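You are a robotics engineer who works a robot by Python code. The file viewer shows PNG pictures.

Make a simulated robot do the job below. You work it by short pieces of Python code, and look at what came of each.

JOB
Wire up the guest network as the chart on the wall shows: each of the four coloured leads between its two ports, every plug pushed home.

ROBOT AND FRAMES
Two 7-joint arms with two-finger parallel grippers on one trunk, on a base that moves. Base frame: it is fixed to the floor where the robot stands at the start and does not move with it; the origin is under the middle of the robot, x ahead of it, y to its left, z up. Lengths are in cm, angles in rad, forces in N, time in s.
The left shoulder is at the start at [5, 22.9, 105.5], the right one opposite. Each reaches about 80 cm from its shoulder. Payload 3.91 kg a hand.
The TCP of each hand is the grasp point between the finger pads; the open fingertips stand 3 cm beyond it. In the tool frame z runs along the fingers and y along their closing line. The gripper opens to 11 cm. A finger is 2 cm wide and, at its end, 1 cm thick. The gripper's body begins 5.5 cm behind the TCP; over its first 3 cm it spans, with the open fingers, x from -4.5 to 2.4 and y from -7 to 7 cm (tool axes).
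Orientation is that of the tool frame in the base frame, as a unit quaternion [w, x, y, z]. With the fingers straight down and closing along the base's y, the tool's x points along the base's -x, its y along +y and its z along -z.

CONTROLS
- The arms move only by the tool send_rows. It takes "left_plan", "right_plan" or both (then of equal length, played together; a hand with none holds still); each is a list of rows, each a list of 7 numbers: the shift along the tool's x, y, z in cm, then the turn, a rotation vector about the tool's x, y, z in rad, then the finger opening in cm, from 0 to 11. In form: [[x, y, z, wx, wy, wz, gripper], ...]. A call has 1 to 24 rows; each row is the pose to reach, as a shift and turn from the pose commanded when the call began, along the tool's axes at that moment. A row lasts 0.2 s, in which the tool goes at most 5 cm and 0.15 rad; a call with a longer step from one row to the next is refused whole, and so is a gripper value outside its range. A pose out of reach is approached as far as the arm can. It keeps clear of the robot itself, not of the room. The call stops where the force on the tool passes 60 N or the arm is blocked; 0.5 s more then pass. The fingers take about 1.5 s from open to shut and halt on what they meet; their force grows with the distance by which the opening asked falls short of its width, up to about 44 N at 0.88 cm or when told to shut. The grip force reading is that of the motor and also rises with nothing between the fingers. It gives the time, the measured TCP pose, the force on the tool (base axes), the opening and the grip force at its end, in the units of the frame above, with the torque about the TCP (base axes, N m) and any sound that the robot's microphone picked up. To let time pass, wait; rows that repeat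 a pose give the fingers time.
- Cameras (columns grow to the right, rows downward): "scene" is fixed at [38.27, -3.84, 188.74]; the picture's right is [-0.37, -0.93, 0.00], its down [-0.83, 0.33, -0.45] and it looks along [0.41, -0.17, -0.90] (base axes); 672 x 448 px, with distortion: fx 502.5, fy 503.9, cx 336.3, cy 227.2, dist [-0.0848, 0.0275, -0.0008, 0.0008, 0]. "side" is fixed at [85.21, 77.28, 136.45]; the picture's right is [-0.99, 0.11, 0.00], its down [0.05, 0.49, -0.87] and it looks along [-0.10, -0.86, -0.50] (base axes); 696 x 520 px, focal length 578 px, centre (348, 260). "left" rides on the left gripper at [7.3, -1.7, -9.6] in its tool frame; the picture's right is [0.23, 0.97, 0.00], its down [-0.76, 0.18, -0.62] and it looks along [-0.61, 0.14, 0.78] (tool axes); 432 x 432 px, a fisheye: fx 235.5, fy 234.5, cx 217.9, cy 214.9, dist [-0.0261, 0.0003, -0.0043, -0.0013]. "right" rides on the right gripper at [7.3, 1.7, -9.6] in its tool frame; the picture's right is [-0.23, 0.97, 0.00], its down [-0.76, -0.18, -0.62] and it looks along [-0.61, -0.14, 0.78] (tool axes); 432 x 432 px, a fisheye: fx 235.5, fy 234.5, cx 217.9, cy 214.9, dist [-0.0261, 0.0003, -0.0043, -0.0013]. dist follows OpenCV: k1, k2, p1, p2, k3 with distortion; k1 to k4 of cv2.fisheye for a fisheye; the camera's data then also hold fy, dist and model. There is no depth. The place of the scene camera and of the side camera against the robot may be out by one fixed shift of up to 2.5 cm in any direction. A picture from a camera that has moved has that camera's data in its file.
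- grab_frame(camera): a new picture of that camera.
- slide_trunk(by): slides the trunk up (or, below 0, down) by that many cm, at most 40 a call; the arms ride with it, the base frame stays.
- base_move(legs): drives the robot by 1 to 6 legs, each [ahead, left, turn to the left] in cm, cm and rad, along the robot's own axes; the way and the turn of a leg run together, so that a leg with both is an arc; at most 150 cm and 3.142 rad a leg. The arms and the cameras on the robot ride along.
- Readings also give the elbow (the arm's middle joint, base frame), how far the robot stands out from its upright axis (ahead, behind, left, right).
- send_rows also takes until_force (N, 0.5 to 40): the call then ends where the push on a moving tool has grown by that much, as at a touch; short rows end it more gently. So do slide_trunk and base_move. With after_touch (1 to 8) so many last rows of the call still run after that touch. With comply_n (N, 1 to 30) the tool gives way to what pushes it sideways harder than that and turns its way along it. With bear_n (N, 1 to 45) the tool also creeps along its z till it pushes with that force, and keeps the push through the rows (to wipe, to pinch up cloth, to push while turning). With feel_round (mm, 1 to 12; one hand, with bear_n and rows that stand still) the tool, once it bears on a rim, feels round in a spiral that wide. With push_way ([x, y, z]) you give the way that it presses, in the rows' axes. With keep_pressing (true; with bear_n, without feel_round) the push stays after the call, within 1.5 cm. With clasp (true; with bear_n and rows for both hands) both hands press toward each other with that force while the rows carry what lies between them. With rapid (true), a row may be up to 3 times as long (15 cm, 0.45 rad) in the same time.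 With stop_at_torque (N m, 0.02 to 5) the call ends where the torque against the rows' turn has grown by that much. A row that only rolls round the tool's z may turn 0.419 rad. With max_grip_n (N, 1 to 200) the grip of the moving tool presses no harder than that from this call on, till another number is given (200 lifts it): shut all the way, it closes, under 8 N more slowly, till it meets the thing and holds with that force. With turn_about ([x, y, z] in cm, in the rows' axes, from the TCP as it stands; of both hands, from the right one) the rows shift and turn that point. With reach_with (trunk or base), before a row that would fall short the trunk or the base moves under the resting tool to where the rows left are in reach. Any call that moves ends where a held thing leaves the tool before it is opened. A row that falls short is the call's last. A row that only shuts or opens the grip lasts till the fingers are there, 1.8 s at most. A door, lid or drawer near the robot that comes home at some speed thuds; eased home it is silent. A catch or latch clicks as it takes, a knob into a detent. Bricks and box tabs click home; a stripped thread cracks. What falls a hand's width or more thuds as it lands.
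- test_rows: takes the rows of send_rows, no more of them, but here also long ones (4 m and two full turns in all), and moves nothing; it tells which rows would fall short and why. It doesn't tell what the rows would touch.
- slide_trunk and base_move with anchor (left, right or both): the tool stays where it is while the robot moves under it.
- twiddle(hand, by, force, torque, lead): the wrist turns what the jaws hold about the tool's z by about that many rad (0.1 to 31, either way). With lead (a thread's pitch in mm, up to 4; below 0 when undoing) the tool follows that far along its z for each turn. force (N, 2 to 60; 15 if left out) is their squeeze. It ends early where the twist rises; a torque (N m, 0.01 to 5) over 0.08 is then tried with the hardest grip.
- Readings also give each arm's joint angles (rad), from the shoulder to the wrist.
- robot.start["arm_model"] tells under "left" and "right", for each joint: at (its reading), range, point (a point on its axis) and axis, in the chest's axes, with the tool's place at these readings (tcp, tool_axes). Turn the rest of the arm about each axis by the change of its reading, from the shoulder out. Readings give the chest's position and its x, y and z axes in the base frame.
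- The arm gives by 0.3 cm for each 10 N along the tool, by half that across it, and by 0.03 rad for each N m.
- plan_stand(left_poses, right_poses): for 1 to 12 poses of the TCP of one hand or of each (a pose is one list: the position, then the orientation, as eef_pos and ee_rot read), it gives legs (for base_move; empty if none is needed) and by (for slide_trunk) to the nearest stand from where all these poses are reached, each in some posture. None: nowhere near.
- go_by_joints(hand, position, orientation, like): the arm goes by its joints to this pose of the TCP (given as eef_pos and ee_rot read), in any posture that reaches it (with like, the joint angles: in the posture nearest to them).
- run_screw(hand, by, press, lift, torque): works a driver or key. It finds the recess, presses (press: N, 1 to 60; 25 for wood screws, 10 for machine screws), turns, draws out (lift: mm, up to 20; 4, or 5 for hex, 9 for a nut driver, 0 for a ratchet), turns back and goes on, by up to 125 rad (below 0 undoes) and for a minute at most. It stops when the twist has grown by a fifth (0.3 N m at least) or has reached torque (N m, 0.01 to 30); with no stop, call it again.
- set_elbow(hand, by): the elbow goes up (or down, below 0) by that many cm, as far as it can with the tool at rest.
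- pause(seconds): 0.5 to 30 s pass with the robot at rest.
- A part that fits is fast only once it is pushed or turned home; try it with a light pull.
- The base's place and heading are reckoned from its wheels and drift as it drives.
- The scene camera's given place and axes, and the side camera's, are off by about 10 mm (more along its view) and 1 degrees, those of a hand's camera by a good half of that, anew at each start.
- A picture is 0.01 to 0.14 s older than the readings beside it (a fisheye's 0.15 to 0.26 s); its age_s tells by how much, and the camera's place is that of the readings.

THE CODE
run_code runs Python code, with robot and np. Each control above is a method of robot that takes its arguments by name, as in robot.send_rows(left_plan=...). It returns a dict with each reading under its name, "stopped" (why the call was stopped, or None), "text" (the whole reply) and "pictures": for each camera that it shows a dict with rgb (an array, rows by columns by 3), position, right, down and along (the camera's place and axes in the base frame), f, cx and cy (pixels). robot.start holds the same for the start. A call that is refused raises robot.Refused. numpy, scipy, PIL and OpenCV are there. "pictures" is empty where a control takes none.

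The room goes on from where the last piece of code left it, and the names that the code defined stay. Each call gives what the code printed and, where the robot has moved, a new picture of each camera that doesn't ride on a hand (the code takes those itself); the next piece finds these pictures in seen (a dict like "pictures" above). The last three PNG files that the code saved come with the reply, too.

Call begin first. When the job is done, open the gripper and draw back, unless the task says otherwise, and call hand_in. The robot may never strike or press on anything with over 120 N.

Request:
begin()

```text
The code runs in /workdir/runs/start0.
clock: 0.0
left_eef_pos: [40.76, 7.87, 109.65]
left_ee_rot: [0.0, -0.001, 1.0, 0.0]
left_force: [0.4, -0.3, 0.7]
left_torque: [0.01, -0.01, 0.0]
left_opening: 11.02
left_gripper_force: 0.0
left_joint angles: [1.892, 0.412, -1.23, 1.606, 1.913, -2.011, 1.323]
left_elbow: [32.65, 33.59, 115.2]
right_eef_pos: [37.59, -29.97, 113.54]
right_ee_rot: [0.0, 0.001, 1.0, 0.0]
right_force: [-0.3, -0.4, -0.1]
right_torque: [-0.01, 0.03, 0.0]
right_opening: 11.02
right_gripper_force: 0.1
right_joint angles: [-0.258, 2.318, 0.693, 1.717, -0.801, 1.73, -2.566]
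right_elbow: [11.92, -44.87, 126.63]
trunk travel left (down, up): [-27.5, 22.8]
robot x, y, heading: [-0.24, -0.11, 0.002]
stands out: [45.4, 29.5, 40.3, 52.2]
chest position: [0.03, -0.05, 105.52]
chest axes: [[1.0, 0.0, 0.0], [0.0, 1.0, 0.0], [0.0, 0.0, 1.0]]
at 0 s; pictures: scene, side
```

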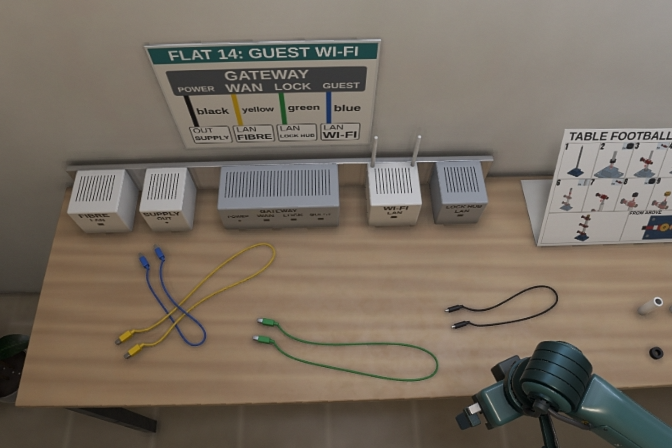

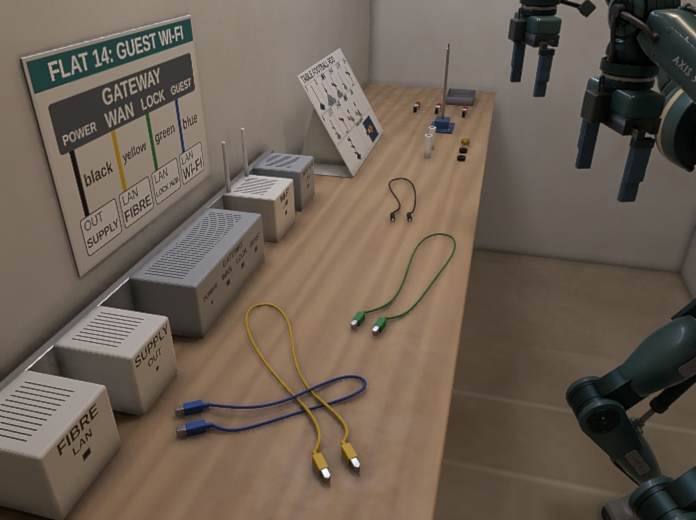

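```python
import numpy as np, cv2, json
from PIL import Image
s=robot.start
print(s.keys())
for k,v in s['pictures'].items():
    print(k,{a:(b if a!='rgb' else b.shape) for a,b in v.items()})
print(json.dumps(s['arm_model'],default=lambda o:np.asarray(o).tolist()))
def save(p,name,scale=1,crop=None):
    im=p['rgb'] if isinstance(p,dict) else p
    if crop: im=im[crop[1]:crop[3],crop[0]:crop[2]]
    im=cv2.resize(im,None,fx=scale,fy=scale,interpolation=cv2.INTER_CUBIC)
    Image.fromarray(im).save(name)
save(s['pictures']['scene'],'a.png',3,(50,20,510,250))
save(s['pictures']['side'],'b.png',2)
l=robot.grab_frame(camera='left');r=robot.grab_frame(camera='right')
print(l.keys()); print(l['text'])
print({a:(b if a!='rgb' else b.shape) for a,b in l['pictures']['left'].items()})
save(np.hstack([l['pictures']['left']['rgb'],r['pictures']['right']['rgb']]),'c.png',2)
```

```text
dict_keys(['stopped', 'text', 'clock', 'left_eef_pos', 'left_ee_rot', 'left_force', 'left_torque', 'left_opening', 'left_gripper_force', 'left_joint angles', 'left_elbow', 'right_eef_pos', 'right_ee_rot', 'right_force', 'right_torque', 'right_opening', 'right_gripper_force', 'right_joint angles', 'right_elbow', 'trunk travel left (down, up)', 'robot x, y, heading', 'stands out', 'chest position', 'chest axes', 'pictures', 'arm_model'])
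scene {'position': array([ 38.27,  -3.84, 188.74]), 'right': array([-0.3723, -0.9281,  0.    ]), 'down': array([-0.8311,  0.3334, -0.4451]), 'along': array([ 0.4131, -0.1657, -0.8955]), 'f': 502.5, 'cx': 336.3, 'cy': 227.2, 'fy': 503.9, 'dist': array([-0.0848,  0.0275, -0.0008,  0.0008,  0.    ]), 'model': 'radial', 'age_s': 0.039, 'rgb': (448, 672, 3)}
right {'position': array([ 30.28, -28.28, 123.28]), 'right': array([2.289e-01, 9.734e-01, 2.000e-04]), 'down': array([ 0.7612, -0.1791,  0.6233]), 'along': array([ 0.6068, -0.1425, -0.782 ]), 'f': 235.5, 'cx': 217.9, 'cy': 214.9, 'fy': 234.5, 'dist': array([-0.0261,  0.0003, -0.0043, -0.0013]), 'model': 'fisheye', 'age_s': 0.261, 'rgb': (432, 432, 3)}
left {'position': array([ 33.65,   6.16, 119.28]), 'right': array([-0.2276,  0.9738,  0.0017]), 'down': array([0.762 , 0.1771, 0.623 ]), 'along': array([ 0.6063,  0.1431, -0.7823]), 'f': 235.5, 'cx': 217.9, 'cy': 214.9, 'fy': 234.5, 'dist': array([-0.0261,  0.0003, -0.0043, -0.0013]), 'model': 'fisheye', 'age_s': 0.212, 'rgb': (432, 432, 3)}
side {'position': array([ 85.21,  77.28, 136.45]), 'right': array([-0.9939,  0.11  ,  0.    ]), 'down': array([ 0.0547,  0.4941, -0.8677]), 'along': array([-0.0955, -0.8624, -0.4971]), 'f': 578.2, 'cx': 348.0, 'cy': 260.0, 'age_s': 0.024, 'rgb': (520, 696, 3)}
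{"left": {"at": [1.89176, 0.41155, -1.23046, 1.6057, 1.91358, -2.0101, 1.32331], "range": [[-1.15192, 2.96706], [-0.40143, 2.56563], [-2.56563, 2.56563], [0.03491, 2.51327], [-2.86234, 2.86234], [-2.00713, 2.00713], [-3.00197, 3.00197]], "point": [[5.0, 16.46, 0.0], [5.0, 22.9, 0.0], [13.09, 26.62, 2.69], [32.47, 33.57, 9.83], [36.35, 25.89, 14.53], [40.88, 7.99, 23.2], [40.88, 7.99, 17.7]], "axis": [[0.0, -1.0, 0.0], [-0.3155, 0.0, 0.9489], [-0.8697, -0.4, -0.2891], [0.4241, -0.3059, -0.8524], [-0.2219, 0.8774, -0.4253], [-0.9695, -0.2452, 0.0], [0.0, 0.0, 1.0]], "slides": [false, false, false, false, false, false, false], "tcp": [40.88, 7.99, 4.2], "tool_axes": [[-1.0, -0.0002, 0.0], [-0.0002, 1.0, 0.0], [0.0, 0.0, -1.0]]}, "right": {"at": [-0.25761, 2.31832, 0.69324, 1.71671, -0.80041, 1.72997, -2.56633], "range": [[-1.15192, 2.96706], [-0.40143, 2.56563], [-2.56563, 2.56563], [0.03491, 2.51327], [-2.86234, 2.86234], [-2.00713, 2.00713], [-3.00197, 3.00197]], "point": [[5.0, -16.46, 0.0], [5.0, -22.9, 0.0], [6.61, -29.72, 6.11], [12.1, -44.77, 20.89], [20.65, -40.94, 23.79], [37.56, -30.0, 27.03], [37.56, -30.0, 21.53]], "axis": [[0.0, -1.0, 0.0], [-0.967, 0.0, 0.2548], [0.1732, -0.7334, 0.6574], [-0.4742, 0.5229, 0.7083], [0.8289, 0.5364, 0.1589], [-0.5433, 0.8396, -0.0003], [0.0004, -0.0001, -1.0]], "slides": [false, false, false, false, false, false, false], "tcp": [37.56, -30.0, 8.03], "tool_axes": [[-1.0, 0.001, -0.0004], [0.001, 1.0, -0.0001], [0.0004, -0.0001, -1.0]]}}
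dict_keys(['stopped', 'text', 'taken', 'pictures'])
taken
{'position': array([ 33.65,   6.16, 119.28]), 'right': array([-0.2276,  0.9738,  0.0017]), 'down': array([0.762 , 0.1771, 0.623 ]), 'along': array([ 0.6063,  0.1431, -0.7823]), 'f': 235.5, 'cx': 217.9, 'cy': 214.9, 'fy': 234.5, 'dist': array([-0.0261,  0.0003, -0.0043, -0.0013]), 'model': 'fisheye', 'age_s': 0.212, 'rgb': (432, 432, 3)}
at 0 s; pictures: a.png, b.png, c.png
```

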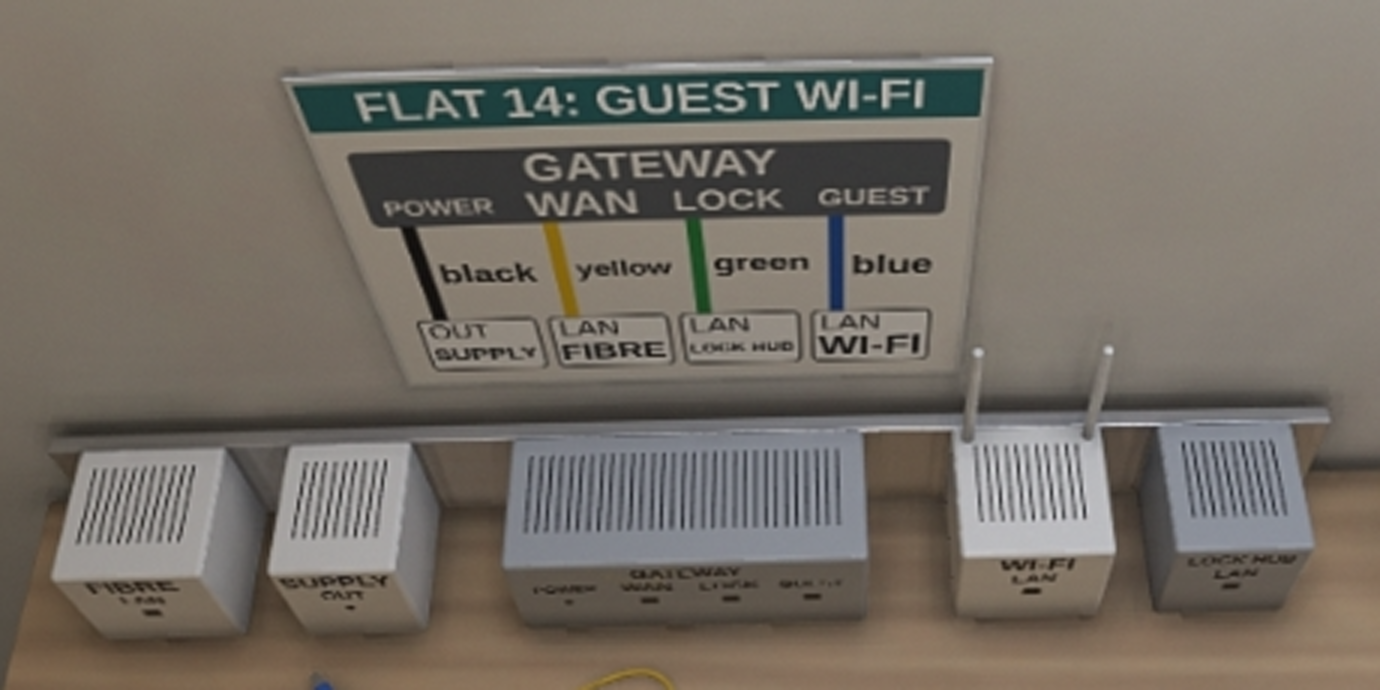

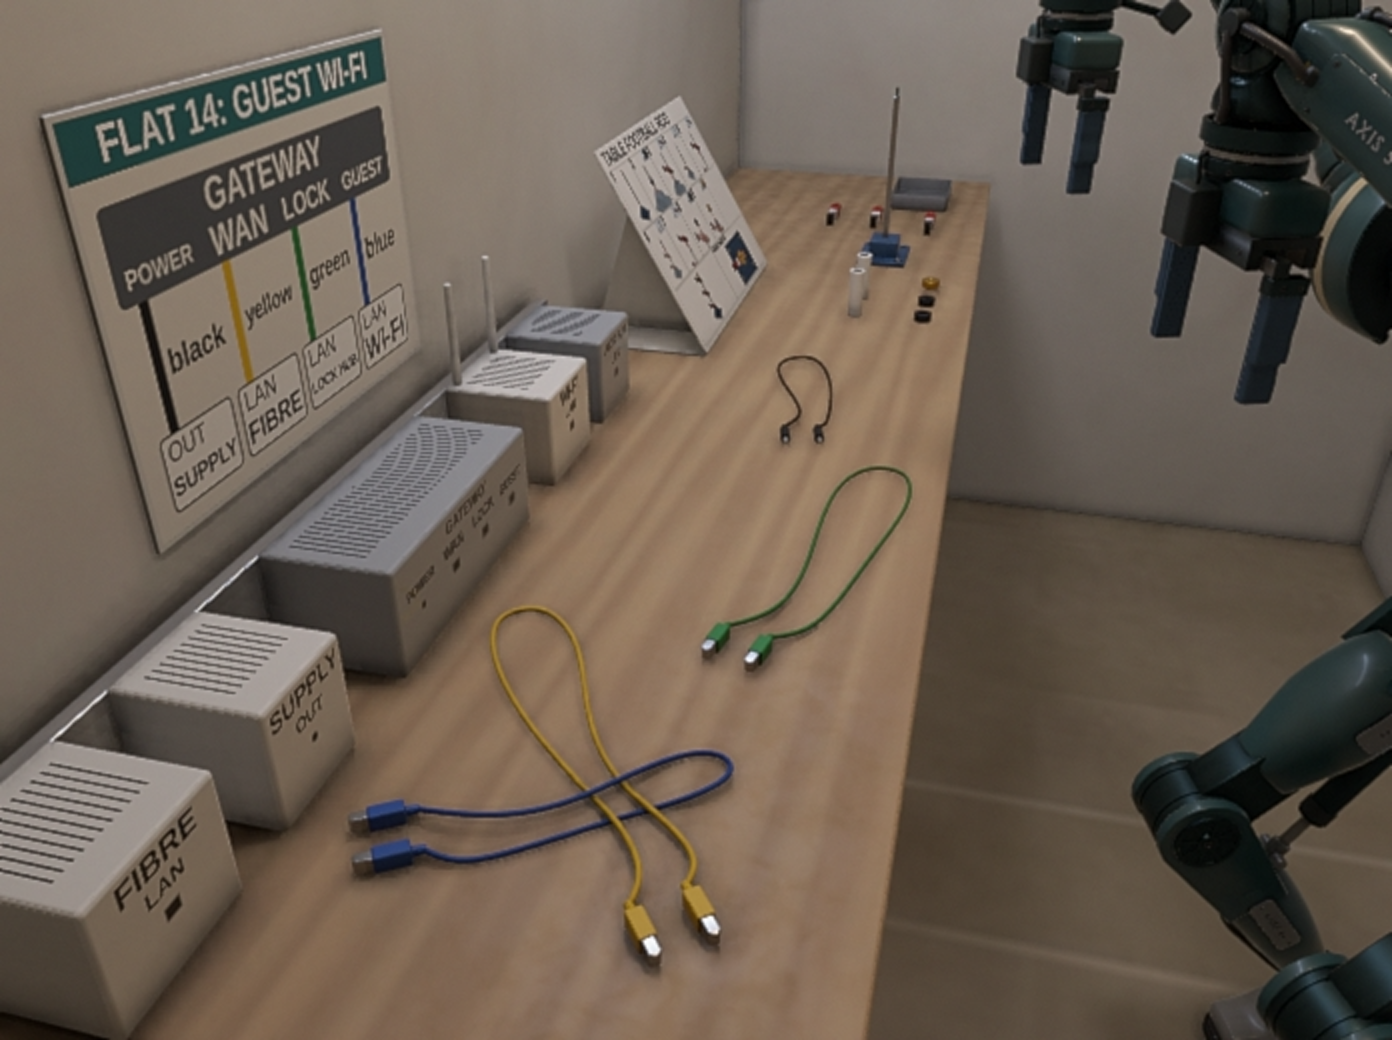

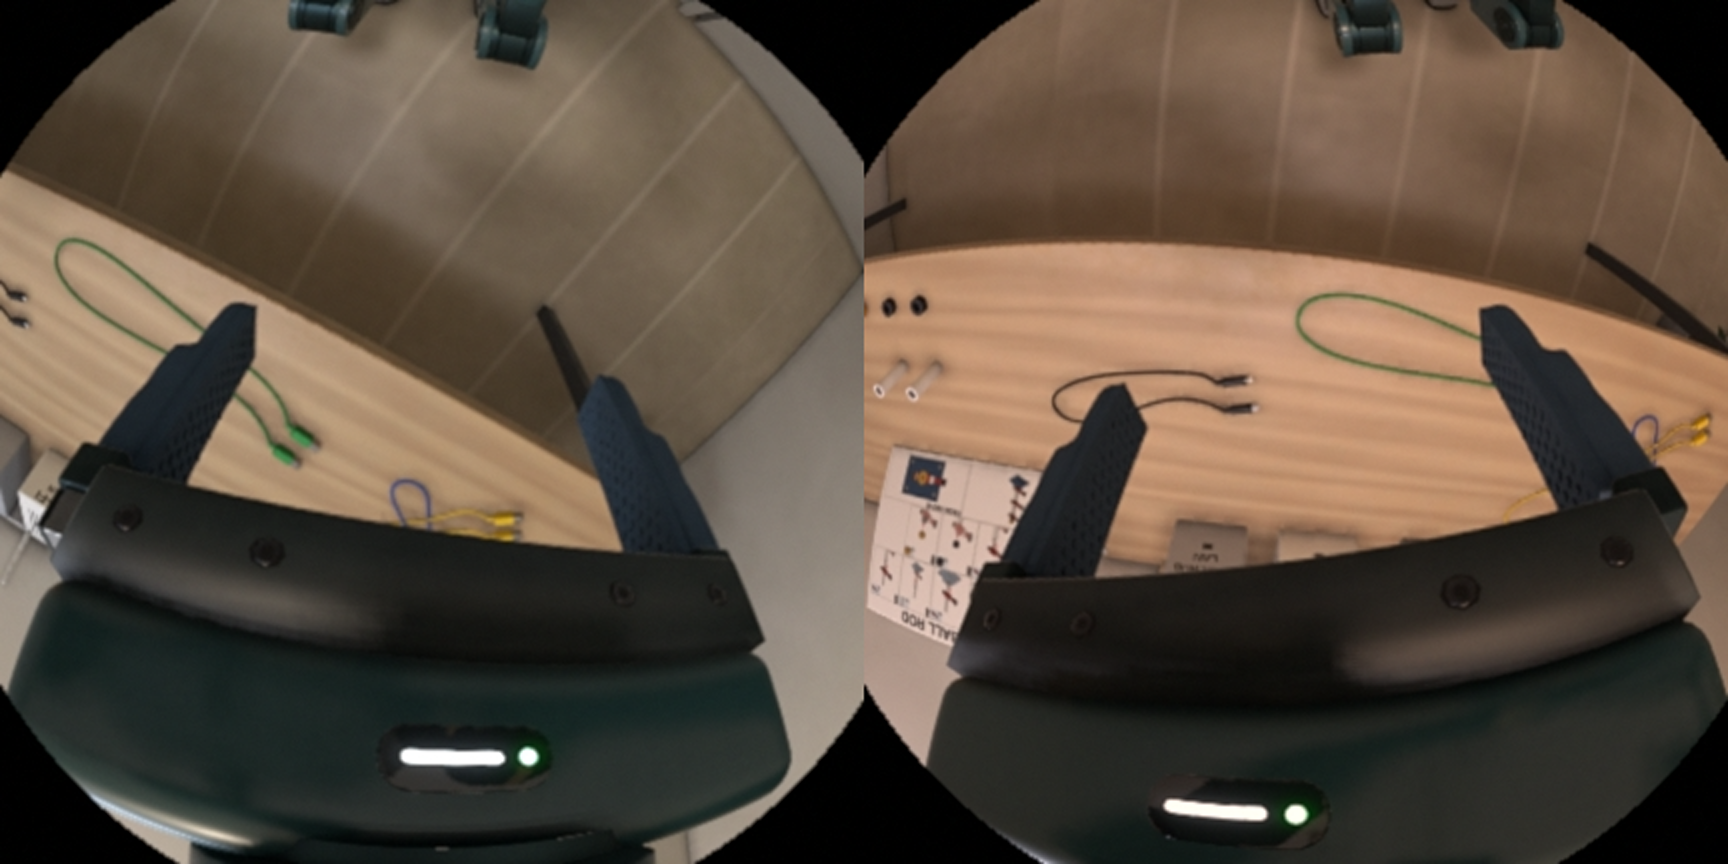

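```python
from scipy.spatial.transform import Rotation as Rot
np.set_printoptions(precision=3,suppress=True,linewidth=160)
def camR(p): return np.array([p['right'],p['down'],p['along']]).T
def Kof(p): return np.array([[p['f'],0,p['cx']],[0,p.get('fy',p['f']),p['cy']],[0,0,1.]])
def ray(p,uv):
    uv=np.array(uv,float).reshape(-1,1,2); K=Kof(p)
    if p.get('model')=='fisheye':
        x=(uv[:,0,0]-K[0,2])/K[0,0]; y=(uv[:,0,1]-K[1,2])/K[1,1]
        td=np.hypot(x,y); th=td.copy(); k=p['dist']
        for _ in range(20):
            th=td/(1+k[0]*th**2+k[1]*th**4+k[2]*th**6+k[3]*th**8)
        sc=np.sin(th)/np.maximum(td,1e-9)
        d=np.stack([x*sc,y*sc,np.cos(th)],1)
    else:
        n=cv2.undistortPoints(uv,K,np.array(p.get('dist',np.zeros(5)),float))[:,0]
        d=np.c_[n,np.ones(len(n))]
    d=d@camR(p).T; d/=np.linalg.norm(d,axis=1)[:,None]
    return d[0] if len(d)==1 else d
def proj(p,X):
    X=np.array(X,float).reshape(-1,3); c=(X-p['position'])@camR(p); K=Kof(p)
    if p.get('model')=='fisheye':
        r=np.hypot(c[:,0],c[:,1]); th=np.arctan2(r,c[:,2]);k=p['dist']
        td=th*(1+k[0]*th**2+k[1]*th**4+k[2]*th**6+k[3]*th**8)
        uv=np.stack([K[0,0]*td*c[:,0]/np.maximum(r,1e-9)+K[0,2],K[1,1]*td*c[:,1]/np.maximum(r,1e-9)+K[1,2]],1)
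    else:
        uv=cv2.projectPoints(c,np.zeros(3),np.zeros(3),K,np.array(p.get('dist',np.zeros(5)),float))[0][:,0]
    return uv[0] if len(uv)==1 else uv
def tri(obs):
    A=np.zeros((3,3));b=np.zeros(3)
    for p,uv in obs:
        d=ray(p,uv);M=np.eye(3)-np.outer(d,d);A+=M;b+=M@p['position']
    X=np.linalg.solve(A,b)
    return X,[np.linalg.norm(np.cross(X-p['position'],ray(p,uv))) for p,uv in obs]
def onz(p,uv,z):
    d=ray(p,uv); return p['position']+d*(z-p['position'][2])/d[2]
SC=s['pictures']['scene'];SD=s['pictures']['side']
def a2(u,v): return (50+(u+.5)/3-.5,20+(v+.5)/3-.5)
def b2(u,v): return ((u+.5)/2-.5,(v+.5)/2-.5)
pts={'fibre':(a2(153,612),b2(174,908)),'supply':(a2(350,607),b2(315,737)),'power':(a2(569,602),b2(424,604)),'wan':(a2(650,600),b2(457,565)),'lock':(a2(731,598),b2(486,530)),'guest':(a2(812,596),b2(512,498)),'wifi':(a2(1032,591),b2(573,424)),'hub':(a2(1231,586),b2(617,371)),
'y1':((124,337),b2(640,922)),'y2':((134,351),b2(700,901)),'b1':((144,262),b2(392,857)),'b2':((159,254),b2(386,815)),'g1':((267,322),b2(718,636)),'g2':((263,340),b2(762,648)),'k1':((455,308),b2(786,432)),'k2':((461,325),b2(819,432)),
'fibTL':(a2(54,580),b2(82,913)),'fibTR':(a2(200,577),b2(209,770)),'gwTL':(a2(504,567),b2(390,577)),'gwTR':(a2(867,558),b2(522,428)),'gwBL':(a2(522,626),b2(403,675))}
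for k,(a,b) in pts.items():
    X,e=tri([(SC,a),(SD,b)]);print(k,X,np.round(e,2))
save(SC,'a.png',4,(90,225,300,375));save(SC,'b.png',4,(230,270,580,400))
```

```text
fibre [108.966  28.417  84.383] [0.75 0.75]
supply [103.784  13.542  83.834] [0.75 0.75]
power [97.966 -2.845 83.388] [0.78 0.78]
wan [95.77  -8.879 83.249] [0.74 0.74]
lock [ 93.603 -14.914  83.108] [0.73 0.73]
guest [ 91.43  -20.954  83.008] [0.73 0.73]
wifi [ 85.361 -37.373  82.879] [0.7 0.7]
hub [ 79.876 -52.48   82.625] [0.65 0.65]
y1 [81.974 29.356 80.6  ] [1.42 1.42]
y2 [78.171 27.931 80.363] [1.43 1.43]
b1 [97.955 21.6   79.992] [0.99 0.99]
b2 [98.73  17.751 79.991] [1.06 1.06]
g1 [73.675 -1.269 79.364] [1.08 1.08]
g2 [70.196  0.81  79.344] [1.14 1.14]
k1 [ 60.769 -42.1    78.426] [0.82 0.82]
k2 [ 56.841 -41.581  78.431] [0.97 0.97]
fibTL [110.864  33.529  89.982] [0.73 0.73]
fibTR [107.275  22.893  89.512] [0.85 0.85]
gwTL [99.69   0.896 88.545] [0.66 0.66]
gwTR [ 90.206 -25.137  88.375] [0.69 0.69]
gwBL [99.583  1.398 79.49 ] [0.88 0.88]
at 0 s; pictures: a.png, b.png
```

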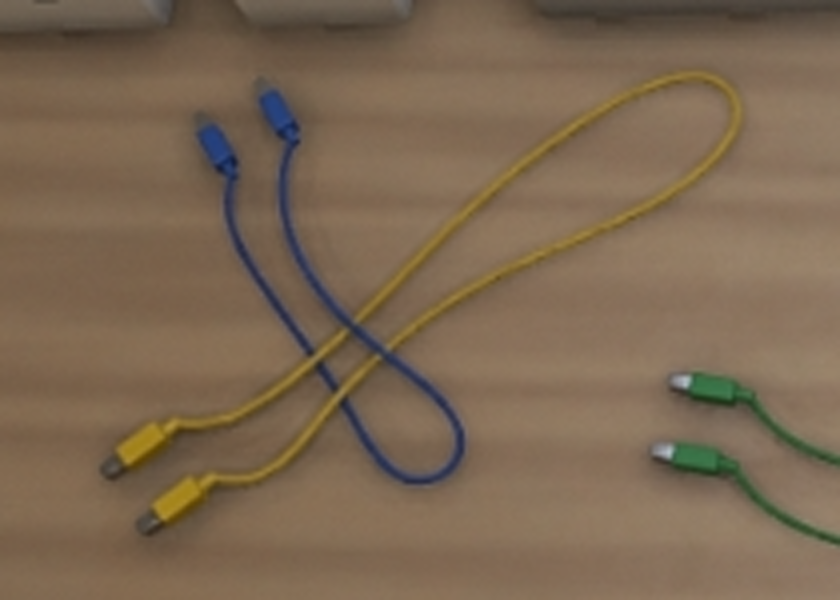

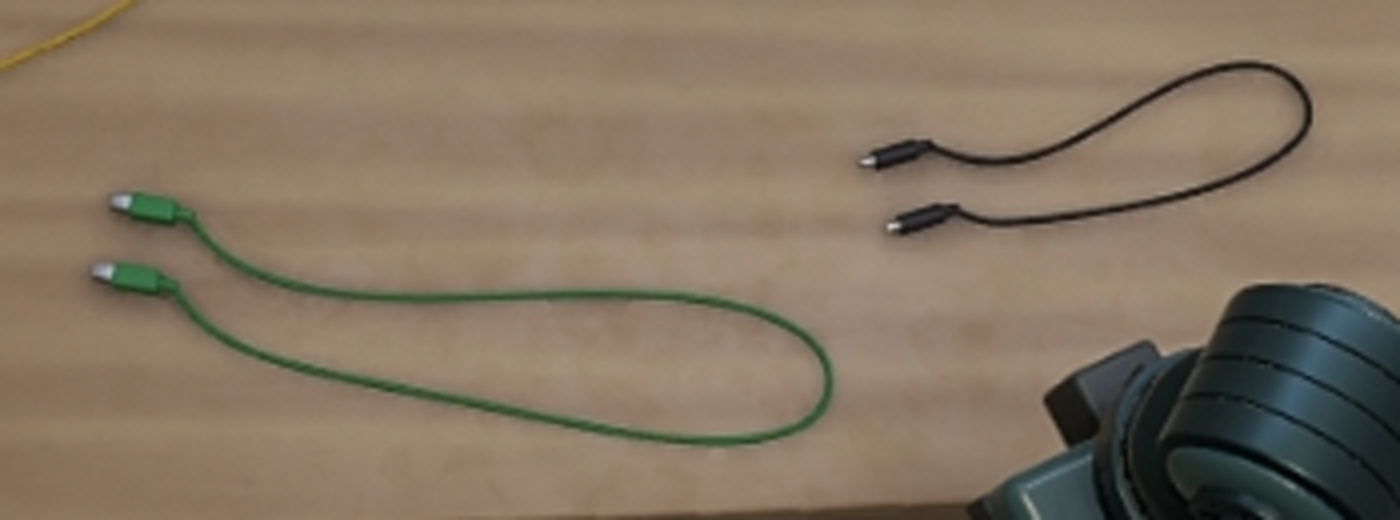

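```python
ang=np.radians(-19.78)
U=np.array([np.cos(ang),np.sin(ang),0]);V=np.array([-np.sin(ang),np.cos(ang),0]);Z=np.array([0,0,1.])
T=np.array([U,V,Z]).T
def tw(X): return np.asarray(X)@T   # world->table
def wt(x): return np.asarray(x)@T.T # table->world
for k,(a,b) in pts.items():
    X,e=tri([(SC,a),(SD,b)]);print(k,tw(X), tw(onz(SC,a,79)))
for uv in [(17,406),(300,402),(450,399),(65,188),(536,246),(655,352),(650,305)]: print(uv,tw(onz(SC,uv,78.3)))
L0=l['pictures']['left'];R0=r['pictures']['right']
print('knee',tri([(SD,b2(1195,820)),(L0,(511/2,35/2))]),tri([(SD,b2(1195,820)),(R0,((1525-864)/2,25/2))]),tri([(L0,(511/2,45/2)),(R0,((1530-864)/2,30/2))]))
print(s['left_eef_pos'],s['left_ee_rot'],type(s['left_eef_pos']))
print(s['text'])
print([m for m in dir(robot) if not m.startswith('_')])
```

```text
fibre [92.921 63.616 84.383] [94.907 66.073 79.   ]
supply [93.078 47.865 83.834] [94.767 49.381 79.   ]
power [93.148 30.476 83.388] [94.565 31.172 79.   ]
wan [93.124 24.055 83.249] [94.506 24.5   79.   ]
lock [93.127 17.642 83.108] [94.448 17.845 79.   ]
guest [93.127 11.223 83.008] [94.39  11.199 79.   ]
wifi [92.972 -6.281 82.879] [94.197 -6.883 79.   ]
hub [ 92.923 -22.353  82.625] [ 94.069 -23.414  79.   ]
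y1 [67.204 55.364 80.6  ] [66.155 55.891 79.   ]
y2 [64.107 52.737 80.363] [62.958 53.187 79.   ]
b1 [84.866 53.475 79.992] [84.22  53.608 79.   ]
b2 [86.897 50.115 79.991] [86.186 50.195 79.   ]
g1 [69.758 23.739 79.364] [68.739 23.741 79.   ]
g2 [65.78  24.517 79.344] [64.688 24.544 79.   ]
k1 [ 71.431 -19.051  78.426] [ 70.397 -18.849  79.   ]
k2 [ 67.559 -19.893  78.431] [ 66.408 -19.669  79.   ]
fibTL [92.977 69.068 89.982] [98.261 75.285 79.   ]
fibTR [93.199 57.845 89.512] [98.065 62.572 79.   ]
gwTL [93.505 34.579 88.545] [98.038 36.785 79.   ]
gwTR [93.39   6.873 88.375] [97.77   6.555 79.   ]
gwBL [93.235 35.016 79.49 ] [92.505 34.923 79.   ]
(17, 406) [51.595 77.951 78.3  ]
(300, 402) [51.324 16.518 78.3  ]
(450, 399) [ 50.669 -15.295  78.3  ]
(65, 188) [106.137  77.994  78.3  ]
(536, 246) [ 85.28  -41.133  78.3  ]
(655, 352) [ 58.201 -63.274  78.3  ]
(650, 305) [ 69.132 -65.449  78.3  ]
knee (array([27.017,  9.021, 63.565]), [np.float64(6.381338090501281), np.float64(6.381338090501289)]) (array([23.988,  3.177, 58.551]), [np.float64(5.538083345443722), np.float64(5.538083345443734)]) (array([17.736, 14.19 , 44.06 ]), [np.float64(0.6198342194805835), np.float64(0.6198342194805817)])
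[40.76, 7.87, 109.65] [0.0, -0.001, 1.0, 0.0] <class 'list'>
clock: 0.0
left_eef_pos: [40.76, 7.87, 109.65]
left_ee_rot: [0.0, -0.001, 1.0, 0.0]
left_force: [0.4, -0.3, 0.7]
left_torque: [0.01, -0.01, 0.0]
left_opening: 11.02
left_gripper_force: 0.0
left_joint angles: [1.892, 0.412, -1.23, 1.606, 1.913, -2.011, 1.323]
left_elbow: [32.65, 33.59, 115.2]
right_eef_pos: [37.59, -29.97, 113.54]
right_ee_rot: [0.0, 0.001, 1.0, 0.0]
right_force: [-0.3, -0.4, -0.1]
right_torque: [-0.01, 0.03, 0.0]
right_opening: 11.02
right_gripper_force: 0.1
right_joint angles: [-0.258, 2.318, 0.693, 1.717, -0.801, 1.73, -2.566]
right_elbow: [11.92, -44.87, 126.63]
trunk travel left (down, up): [-27.5, 22.8]
robot x, y, heading: [-0.24, -0.11, 0.002]
stands out: [45.4, 29.5, 40.3, 52.2]
chest position: [0.03, -0.05, 105.52]
chest axes: [[1.0, 0.0, 0.0], [0.0, 1.0, 0.0], [0.0, 0.0, 1.0]]
['Refused', 'start']
at 0 s; pictures: none, as the robot has not moved
```

```python
S={}
def upd(r):
    for k,v in r.items():
        if k not in('pictures','text'): S[k]=v
    return r
upd(s)
r=upd(robot.base_move(legs=[[0,0,ang-0.002],[20,30,0]]))
print(r['text'])
```

```text
clock: 4.3
left_eef_pos: [69.83, 13.8, 109.69]
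left_ee_rot: [0.0, 0.177, 0.984, 0.0]
left_force: [-0.6, 0.8, 0.4]
left_torque: [-0.01, 0.0, 0.02]
left_opening: 11.02
left_gripper_force: 0.0
left_joint angles: [1.892, 0.412, -1.23, 1.606, 1.913, -2.011, 1.323]
left_elbow: [70.91, 40.4, 115.4]
right_eef_pos: [53.38, -20.66, 113.56]
right_ee_rot: [0.0, 0.178, 0.984, 0.001]
right_force: [0.5, 0.0, -0.1]
right_torque: [-0.03, -0.01, 0.04]
right_opening: 11.02
right_gripper_force: 0.1
right_joint angles: [-0.258, 2.318, 0.693, 1.717, -0.801, 1.73, -2.566]
right_elbow: [24.58, -25.37, 126.26]
trunk travel left (down, up): [-27.5, 22.8]
robot x, y, heading: [28.52, 20.94, -0.359]
stands out: [45.4, 29.5, 40.3, 52.3]
chest position: [28.72, 20.71, 105.57]
chest axes: [[0.9369, -0.3495, 0.0003], [0.3495, 0.9369, 0.0003], [-0.0004, -0.0002, 1.0]]
at 4 s; pictures: scene, side
```

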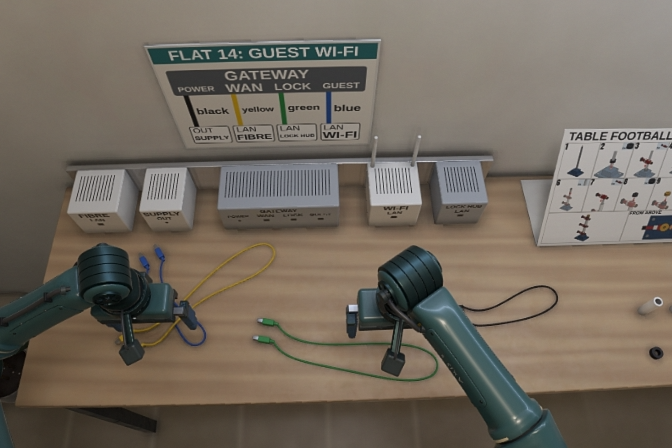

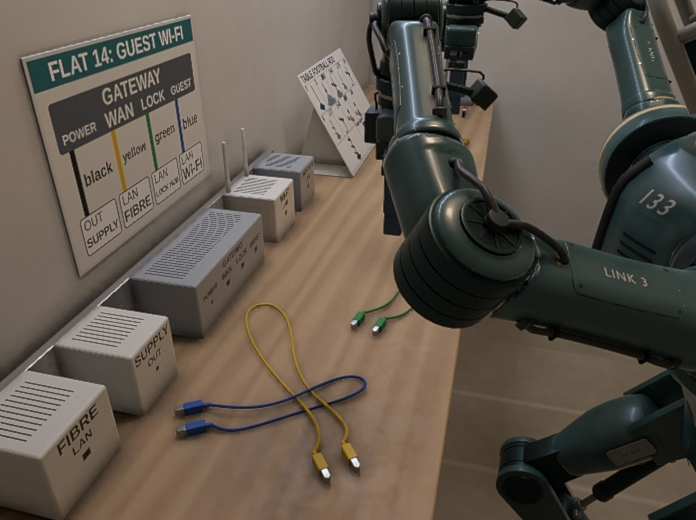

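```python
def q2R(q): return Rot.from_quat([q[1],q[2],q[3],q[0]]).as_matrix()
def R2q(R):
    q=Rot.from_matrix(R).as_quat(); return [float(q[3]),float(q[0]),float(q[1]),float(q[2])]
def pose(h): return tw(S[h+'_eef_pos']), T.T@q2R(S[h+'_ee_rot'])
def ori(yaw,tilt,roll=0):
    y=np.radians(yaw);t=np.radians(tilt)
    f=np.array([np.cos(y),np.sin(y),0]);lf=np.array([-np.sin(y),np.cos(y),0])
    z=-np.cos(t)*Z+np.sin(t)*f
    R=np.array([np.cross(lf,z),lf,z]).T
    return Rot.from_rotvec(f*np.radians(roll)).as_matrix()@R
G={'left':11.,'right':11.}
def mkrows(h,p1,R1,g,step=2.5,astep=0.1,nmin=1):
    p0,R0=pose(h)
    d=R0.T@(np.array(p1,float)-p0); w=Rot.from_matrix(R0.T@R1).as_rotvec()
    n=max(nmin,int(np.ceil(np.linalg.norm(d)/step)),int(np.ceil(np.linalg.norm(w)/astep)))
    return [[*map(float,d*(i+1)/n),*map(float,w*(i+1)/n),float(g)] for i in range(n)]
def st(h):
    p,R=pose(h); lf=R[:,1]; yaw=np.degrees(np.arctan2(-lf[0],lf[1])); f=np.array([np.cos(np.radians(yaw)),np.sin(np.radians(yaw)),0])
    print(h,'p',p,'yaw %.1f tilt %.1f roll %.1f'%(yaw,np.degrees(np.arctan2(R[:,2]@f,-R[2,2])),np.degrees(np.arcsin(lf[2]))),'F',tw(S[h+'_force']),'open',S[h+'_opening'],'gf',S[h+'_gripper_force'],'j',np.round(S[h+'_joint angles'],2),'elb',tw(S[h+'_elbow']).round(0),'stop',S['stopped'])
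def test(h,p1,R1):
    p0,R0=pose(h)
    rows=mkrows(h,p1,R1,G[h],step=8,astep=0.3)[:24]
    return robot.test_rows(**{h+'_plan':rows})['text']
def extra(r):
    for ln in r['text'].split('\n'):
        if not any(ln.startswith(x) for x in('clock','left_','right_','trunk travel','robot x','stands out','chest ')): print('   >>',ln)
def move(h,p1=None,R1=None,g=None,step=2.5,astep=0.1,fine=False,quiet=False,**kw):
    p0,R0=pose(h)
    if p1 is None:p1=p0
    if R1 is None:R1=R0
    if g is not None:G[h]=g
    for it in range(6):
        rows=mkrows(h,p1,R1,G[h],step,astep)
        r=upd(getattr(robot,'send_rows')(**{h+'_plan':rows[:24]},**kw)); extra(r)
        if r['stopped'] or len(rows)<=24: break
    if fine and not r['stopped']:
        p,R=pose(h)
        if np.linalg.norm(p-p1)>0.04 or Rot.from_matrix(R.T@R1).magnitude()>0.004:
            r=upd(robot.send_rows(**{h+'_plan':mkrows(h,p1,R1,G[h],step,astep)[:24]})); extra(r)
    if not quiet: st(h)
    return r
PICS=[]
def snap(c):
    p=dict(robot.grab_frame(camera=c)['pictures'][c])
    for k in('position','right','down','along'): p[k]=tw(p[k])
    p['cam']=c
    if c in('left','right'): p['tool']=pose(c)
    p['id']=len(PICS);PICS.append(p); return p
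def virt(p,target,half=6,n=700,up=Z):
    # upright pinhole view aimed at target; half = half width in cm at the target
    a=np.array(target,float)-p['position'];D=np.linalg.norm(a);a/=D
    rt=np.cross(a,up);rt/=np.linalg.norm(rt);dn=np.cross(a,rt)
    f=n/2*D/half
    q=dict(position=p['position'],right=rt,down=dn,along=a,f=f,cx=n/2,cy=n/2,src=p)
    yy,xx=np.mgrid[0:n,0:n]
    X=p['position']+(a[None]+((xx.reshape(-1,1)-n/2)*rt+(yy.reshape(-1,1)-n/2)*dn)/f)
    uv=proj(p,X).reshape(n,n,2).astype(np.float32)
    q['rgb']=cv2.remap(p['rgb'],uv[...,0],uv[...,1],cv2.INTER_CUBIC); return q
def flip(p,sc=2): return cv2.resize(p['rgb'][::-1,::-1],None,fx=sc,fy=sc,interpolation=cv2.INTER_CUBIC)
def out(name,*ims): Image.fromarray(np.hstack([i['rgb'] if isinstance(i,dict) else i for i in ims])).save(name)
st('left');st('right')
print(test('right',[72,20,92],ori(0,20)))
```

```text
left p [ 61.04   36.617 109.69 ] yaw -0.6 tilt 0.0 roll 0.0 F [-0.835  0.55   0.4  ] open 11.02 gf 0.0 j [ 1.89  0.41 -1.23  1.61  1.91 -2.01  1.32] elb [ 53.  62. 115.] stop None
right p [ 57.222  -1.377 113.56 ] yaw -0.7 tilt -0.0 roll 0.1 F [ 0.47   0.169 -0.1  ] open 11.02 gf 0.1 j [-0.26  2.32  0.69  1.72 -0.8   1.73 -2.57] elb [ 32. -16. 126.] stop None
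right hand would fall short: row 5 (row 5: joint 1, 2 at its end (1 is at the shoulder); short by 5.2 cm and 0.052 rad; another posture of the arm reaches the last pose; with reach_with the robot looks for a place from which the rows are in reach)
at 4 s; pictures: scene, side
```

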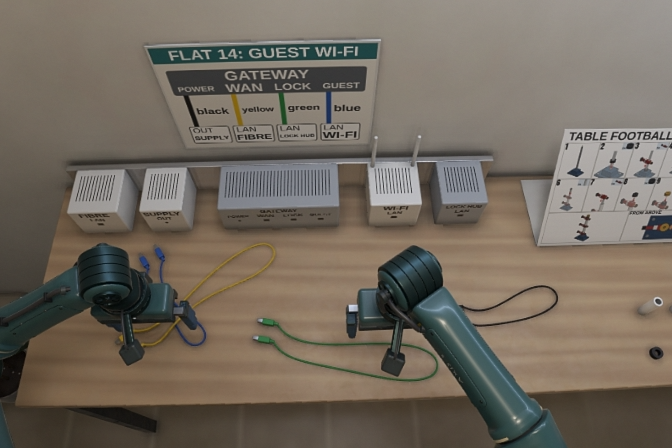

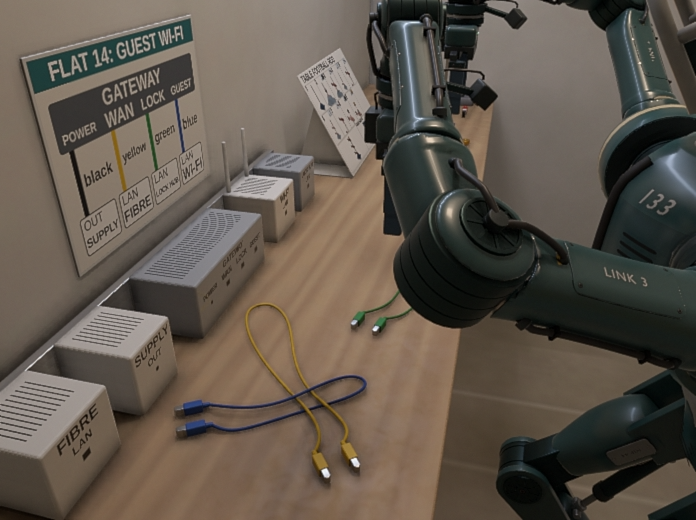

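```python
from scipy.optimize import least_squares
AM=robot.start['arm_model']
def chest():
    return tw(S['chest position']), T.T@np.array(S['chest axes']).T
def fk(h,q,ch=None):
    m=AM[h];R=np.eye(3);t=np.zeros(3);P=[]
    for i in range(7):
        a=np.array(m['axis'][i]);a=a/np.linalg.norm(a);pt=np.array(m['point'][i])
        P.append(R@pt+t)
        an=q[i]-m['at'][i];Kx=np.array([[0,-a[2],a[1]],[a[2],0,-a[0]],[-a[1],a[0],0]])
        Ri=np.eye(3)+np.sin(an)*Kx+(1-np.cos(an))*Kx@Kx
        t=R@(pt-Ri@pt)+t;R=R@Ri
    cp,cR=ch or chest()
    return cp+cR@(R@np.array(m['tcp'])+t), cR@R@np.array(m['tool_axes']).T, np.array(P)@cR.T+cp
def ik(h,p,R,q0,ch=None,w=0.3):
    rg=np.array(AM[h]['range']);mid=rg.mean(1);hw=(rg[:,1]-rg[:,0])/2
    def res(q):
        a,b,P=fk(h,q,ch)
        return np.r_[a-p,30*Rot.from_matrix(R.T@b).as_rotvec(),w*((q-mid)/hw)**3]
    o=least_squares(res,np.clip(q0,rg[:,0]+.01,rg[:,1]-.01),bounds=(rg[:,0],rg[:,1]),max_nfev=60)
    q=o.x;return q,np.linalg.norm(o.fun[:6]),np.min(np.minimum(q-rg[:,0],rg[:,1]-q)),fk(h,q,ch)[2][3]
def iks(h,p,R,n=12,ch=None):
    rg=np.array(AM[h]['range']);rs=np.random.RandomState(0);L=[]
    for i in range(n):
        q,e,mg,el=ik(h,np.array(p,float),R,rs.uniform(rg[:,0],rg[:,1]),ch)
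        if e<0.3 and not any(np.abs(q-x[0]).max()<0.2 for x in L): L.append((q,e,mg,el))
    for x in L: print('  ',h,np.round(x[0],2),'margin %.2f'%x[2],'elbow',x[3].round(0))
    return L
for h in('left','right'):
    a,b,P=fk(h,S[h+'_joint angles']);print(a,pose(h)[0]);print(P)
print(chest())
for p,R in [([72,20,92],ori(0,20)),([88,15,85],ori(0,30)),([69,23,81],ori(100,30)),([69,23,81],ori(100,0))]:
    print(p);iks('right',p,R)
```

```text
[ 60.988  36.742 109.805] [ 61.04   36.617 109.69 ]
[[ 25.211  45.606 105.576]
 [ 25.287  52.046 105.578]
 [ 33.417  55.673 108.273]
 [ 52.87   62.4   115.426]
 [ 56.656  54.676 120.13 ]
 [ 60.967  36.725 128.805]
 [ 60.973  36.73  123.305]]
[ 57.219  -1.252 113.576] [ 57.222  -1.377 113.56 ]
[[ 24.822  12.69  105.567]
 [ 24.746   6.25  105.565]
 [ 26.275  -0.592 111.67 ]
 [ 31.586 -15.715 126.44 ]
 [ 40.182 -11.988 129.338]
 [ 57.221  -1.252 132.576]
 [ 57.221  -1.252 127.076]]
(array([ 20.017,  29.207, 105.57 ]), array([[ 1.   ,  0.012, -0.   ],
       [-0.012,  1.   , -0.   ],
       [ 0.   ,  0.   ,  1.   ]]))
[72, 20, 92]
   right [ 1.82  0.49 -1.76  1.7  -1.69  1.35 -1.92] margin 0.66 elbow [ 52.  -7. 112.]
   right [ 1.76  0.49 -1.68  1.7   1.41 -1.4   1.22] margin 0.60 elbow [ 52.  -7. 111.]
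[88, 15, 85]
   right [ 1.57  0.34 -1.72  1.06 -1.87  1.05 -2.31] margin 0.69 elbow [ 54.  -3. 105.]
   right [ 1.39  0.34 -1.37  1.06  1.01 -1.21  0.75] margin 0.74 elbow [ 54.  -3. 101.]
   right [ 1.08  0.14 -0.64  1.06  0.43 -1.46  0.46] margin 0.54 elbow [53.  3. 92.]
   right [ 1.17  0.24 -0.89  1.06  0.64 -1.39  0.58] margin 0.61 elbow [53.  0. 95.]
[69, 23, 81]
   right [ 1.39  0.57 -1.57  1.51 -1.3   1.13  2.21] margin 0.79 elbow [ 51.  -9. 101.]
   right [ 1.23  0.55 -1.33  1.51  1.68 -1.27 -0.9 ] margin 0.74 elbow [51. -9. 97.]
   right [ 1.05  0.49 -1.05  1.51  1.5  -1.44 -0.89] margin 0.56 elbow [49. -7. 92.]
[69, 23, 81]
   right [ 1.6   0.34 -1.78  1.49 -1.53  1.37  2.52] margin 0.48 elbow [ 55.  -3. 106.]
   right [ 1.53  0.35 -1.7   1.49  1.55 -1.43 -0.62] margin 0.58 elbow [ 54.  -3. 104.]
at 4 s; pictures: none, as the robot has not moved
```

```python
def goj(h,p,R,like):
    r=upd(robot.go_by_joints(hand=h,position=[float(x) for x in wt(np.array(p,float))],orientation=R2q(T@R),like=[float(x) for x in like]));extra(r);st(h);return r
print(test('left',[66,56,100],ori(0,10)))
move('left',[66,56,100],ori(0,10))
q=ik('right',np.array([66,15,105.]),ori(0,10),np.array([1.76,.49,-1.68,1.7,1.41,-1.4,1.22]));print(q)
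goj('right',[66,15,105],ori(0,10),q[0])
pl=snap('left');pr=snap('right');out('c.png',flip(pl),flip(pr))
```

```text
every row is in reach
   >> left joints allow a turn about the tool's z of: [3.84, -2.094]
left p [ 65.947  55.831 100.05 ] yaw -0.1 tilt 10.0 roll 0.3 F [0.094 0.034 0.1  ] open 11.02 gf 0.2 j [ 1.91  1.01 -1.56  1.85  1.69 -1.69  0.86] elb [ 43.  77. 111.] stop None
(array([ 2.129,  0.617, -1.71 ,  1.715,  1.892, -1.611,  1.071]), np.float64(0.0017726231819154654), np.float64(0.3965262761745032), array([ 47.249, -10.383, 119.133]))
Traceback (most recent call last):
  File "code7", line 7, in <module>
    goj('right',[66,15,105],ori(0,10),q[0])
    ~~~^^^^^^^^^^^^^^^^^^^^^^^^^^^^^^^^^^^^
  File "code7", line 3, in goj
    r=upd(robot.go_by_joints(hand=h,position=[float(x) for x in wt(np.array(p,float))],orientation=R2q(T@R),like=[float(x) for x in like]));extra(r);st(h);return r
          ~~~~~~~~~~~~~~~~~~^^^^^^^^^^^^^^^^^^^^^^^^^^^^^^^^^^^^^^^^^^^^^^^^^^^^^^^^^^^^^^^^^^^^^^^^^^^^^^^^^^^^^^^^^^^^^^^^^^^^^^^^^^^^^^
Refused: it found no way there; nothing moved
at 7 s; pictures: scene, side
```

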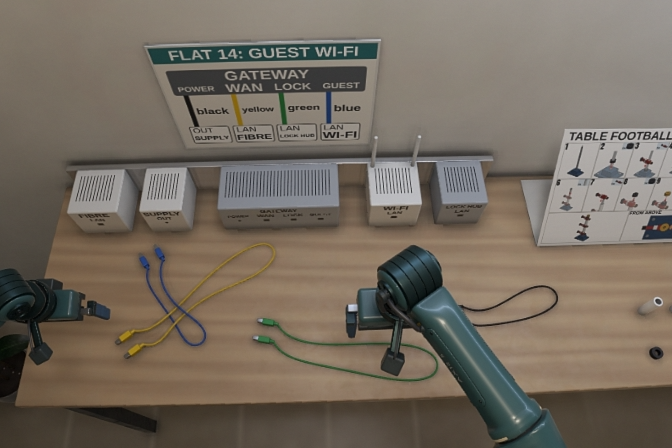

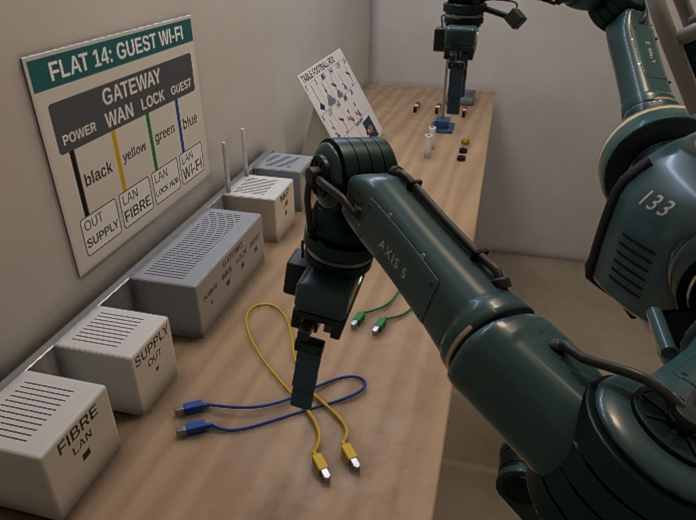

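```python
q0=np.array(S['right_joint angles']);q1=q[0]
for t in np.linspace(0,1,9):
    qq=q0+(q1-q0)*t;a,b,P=fk('right',qq);print(round(t,2),qq.round(2),a.round(0),b[:,2].round(2),P[3].round(0),P[5].round(0))
```

```text
0.0 [-0.26  2.32  0.7   1.71 -0.8   1.73 -2.57] [ 57.  -1. 114.] [ 0.  0. -1.] [ 32. -16. 126.] [ 57.  -1. 133.]
0.12 [ 0.04  2.11  0.39  1.71 -0.46  1.31 -2.11] [ 59.  -1. 118.] [ 0.32  0.59 -0.74] [ 26. -20. 122.] [ 53. -13. 132.]
0.25 [ 0.34  1.89  0.09  1.71 -0.13  0.9  -1.66] [ 62.  -5. 125.] [ 0.6   0.79 -0.13] [ 23. -23. 115.] [ 51. -20. 127.]
0.38 [ 0.64  1.68 -0.21  1.71  0.21  0.48 -1.2 ] [ 66. -13. 128.] [0.74 0.55 0.38] [ 24. -25. 109.] [ 52. -23. 121.]
0.5 [ 0.94  1.47 -0.51  1.71  0.55  0.06 -0.75] [ 72. -17. 126.] [0.86 0.23 0.45] [ 29. -25. 104.] [ 56. -21. 117.]
0.62 [ 1.23  1.26 -0.81  1.71  0.88 -0.36 -0.29] [ 80. -11. 119.] [0.97 0.18 0.16] [ 35. -23. 103.] [ 61. -14. 116.]
0.75 [ 1.53  1.04 -1.11  1.71  1.22 -0.78  0.16] [ 81.   2. 113.] [ 0.89  0.35 -0.29] [ 42. -20. 106.] [ 64.  -5. 118.]
0.88 [ 1.83  0.83 -1.41  1.71  1.56 -1.19  0.62] [ 75.  13. 107.] [ 0.56  0.37 -0.74] [ 46. -16. 111.] [ 65.   6. 121.]
1.0 [ 2.13  0.62 -1.71  1.71  1.89 -1.61  1.07] [ 66.  15. 105.] [ 0.17  0.   -0.98] [ 47. -10. 119.] [ 63.  15. 124.]
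at 7 s; pictures: none, as the robot has not moved
```

```python
for t in [0.2,0.4,0.62,0.8,1.0]:
    qq=q0+(q1-q0)*t;a,b,P=fk('right',qq)
    try: goj('right',a,b,qq)
    except robot.Refused as e: print(t,e);break
pl=snap('left');pr=snap('right');out('c.png',flip(pl),flip(pr))
```

```text
right p [ 60.857  -3.003 121.98 ] yaw -92.4 tilt -63.8 roll 50.6 F [ 0.297 -0.531 -0.3  ] open 11.02 gf 0.1 j [ 0.24  2.36 -0.15  1.72  0.3   1.06 -2.29] elb [ 22. -16. 127.] stop None
0.4 it found no way there; nothing moved
at 9 s; pictures: scene, side, c.png
```

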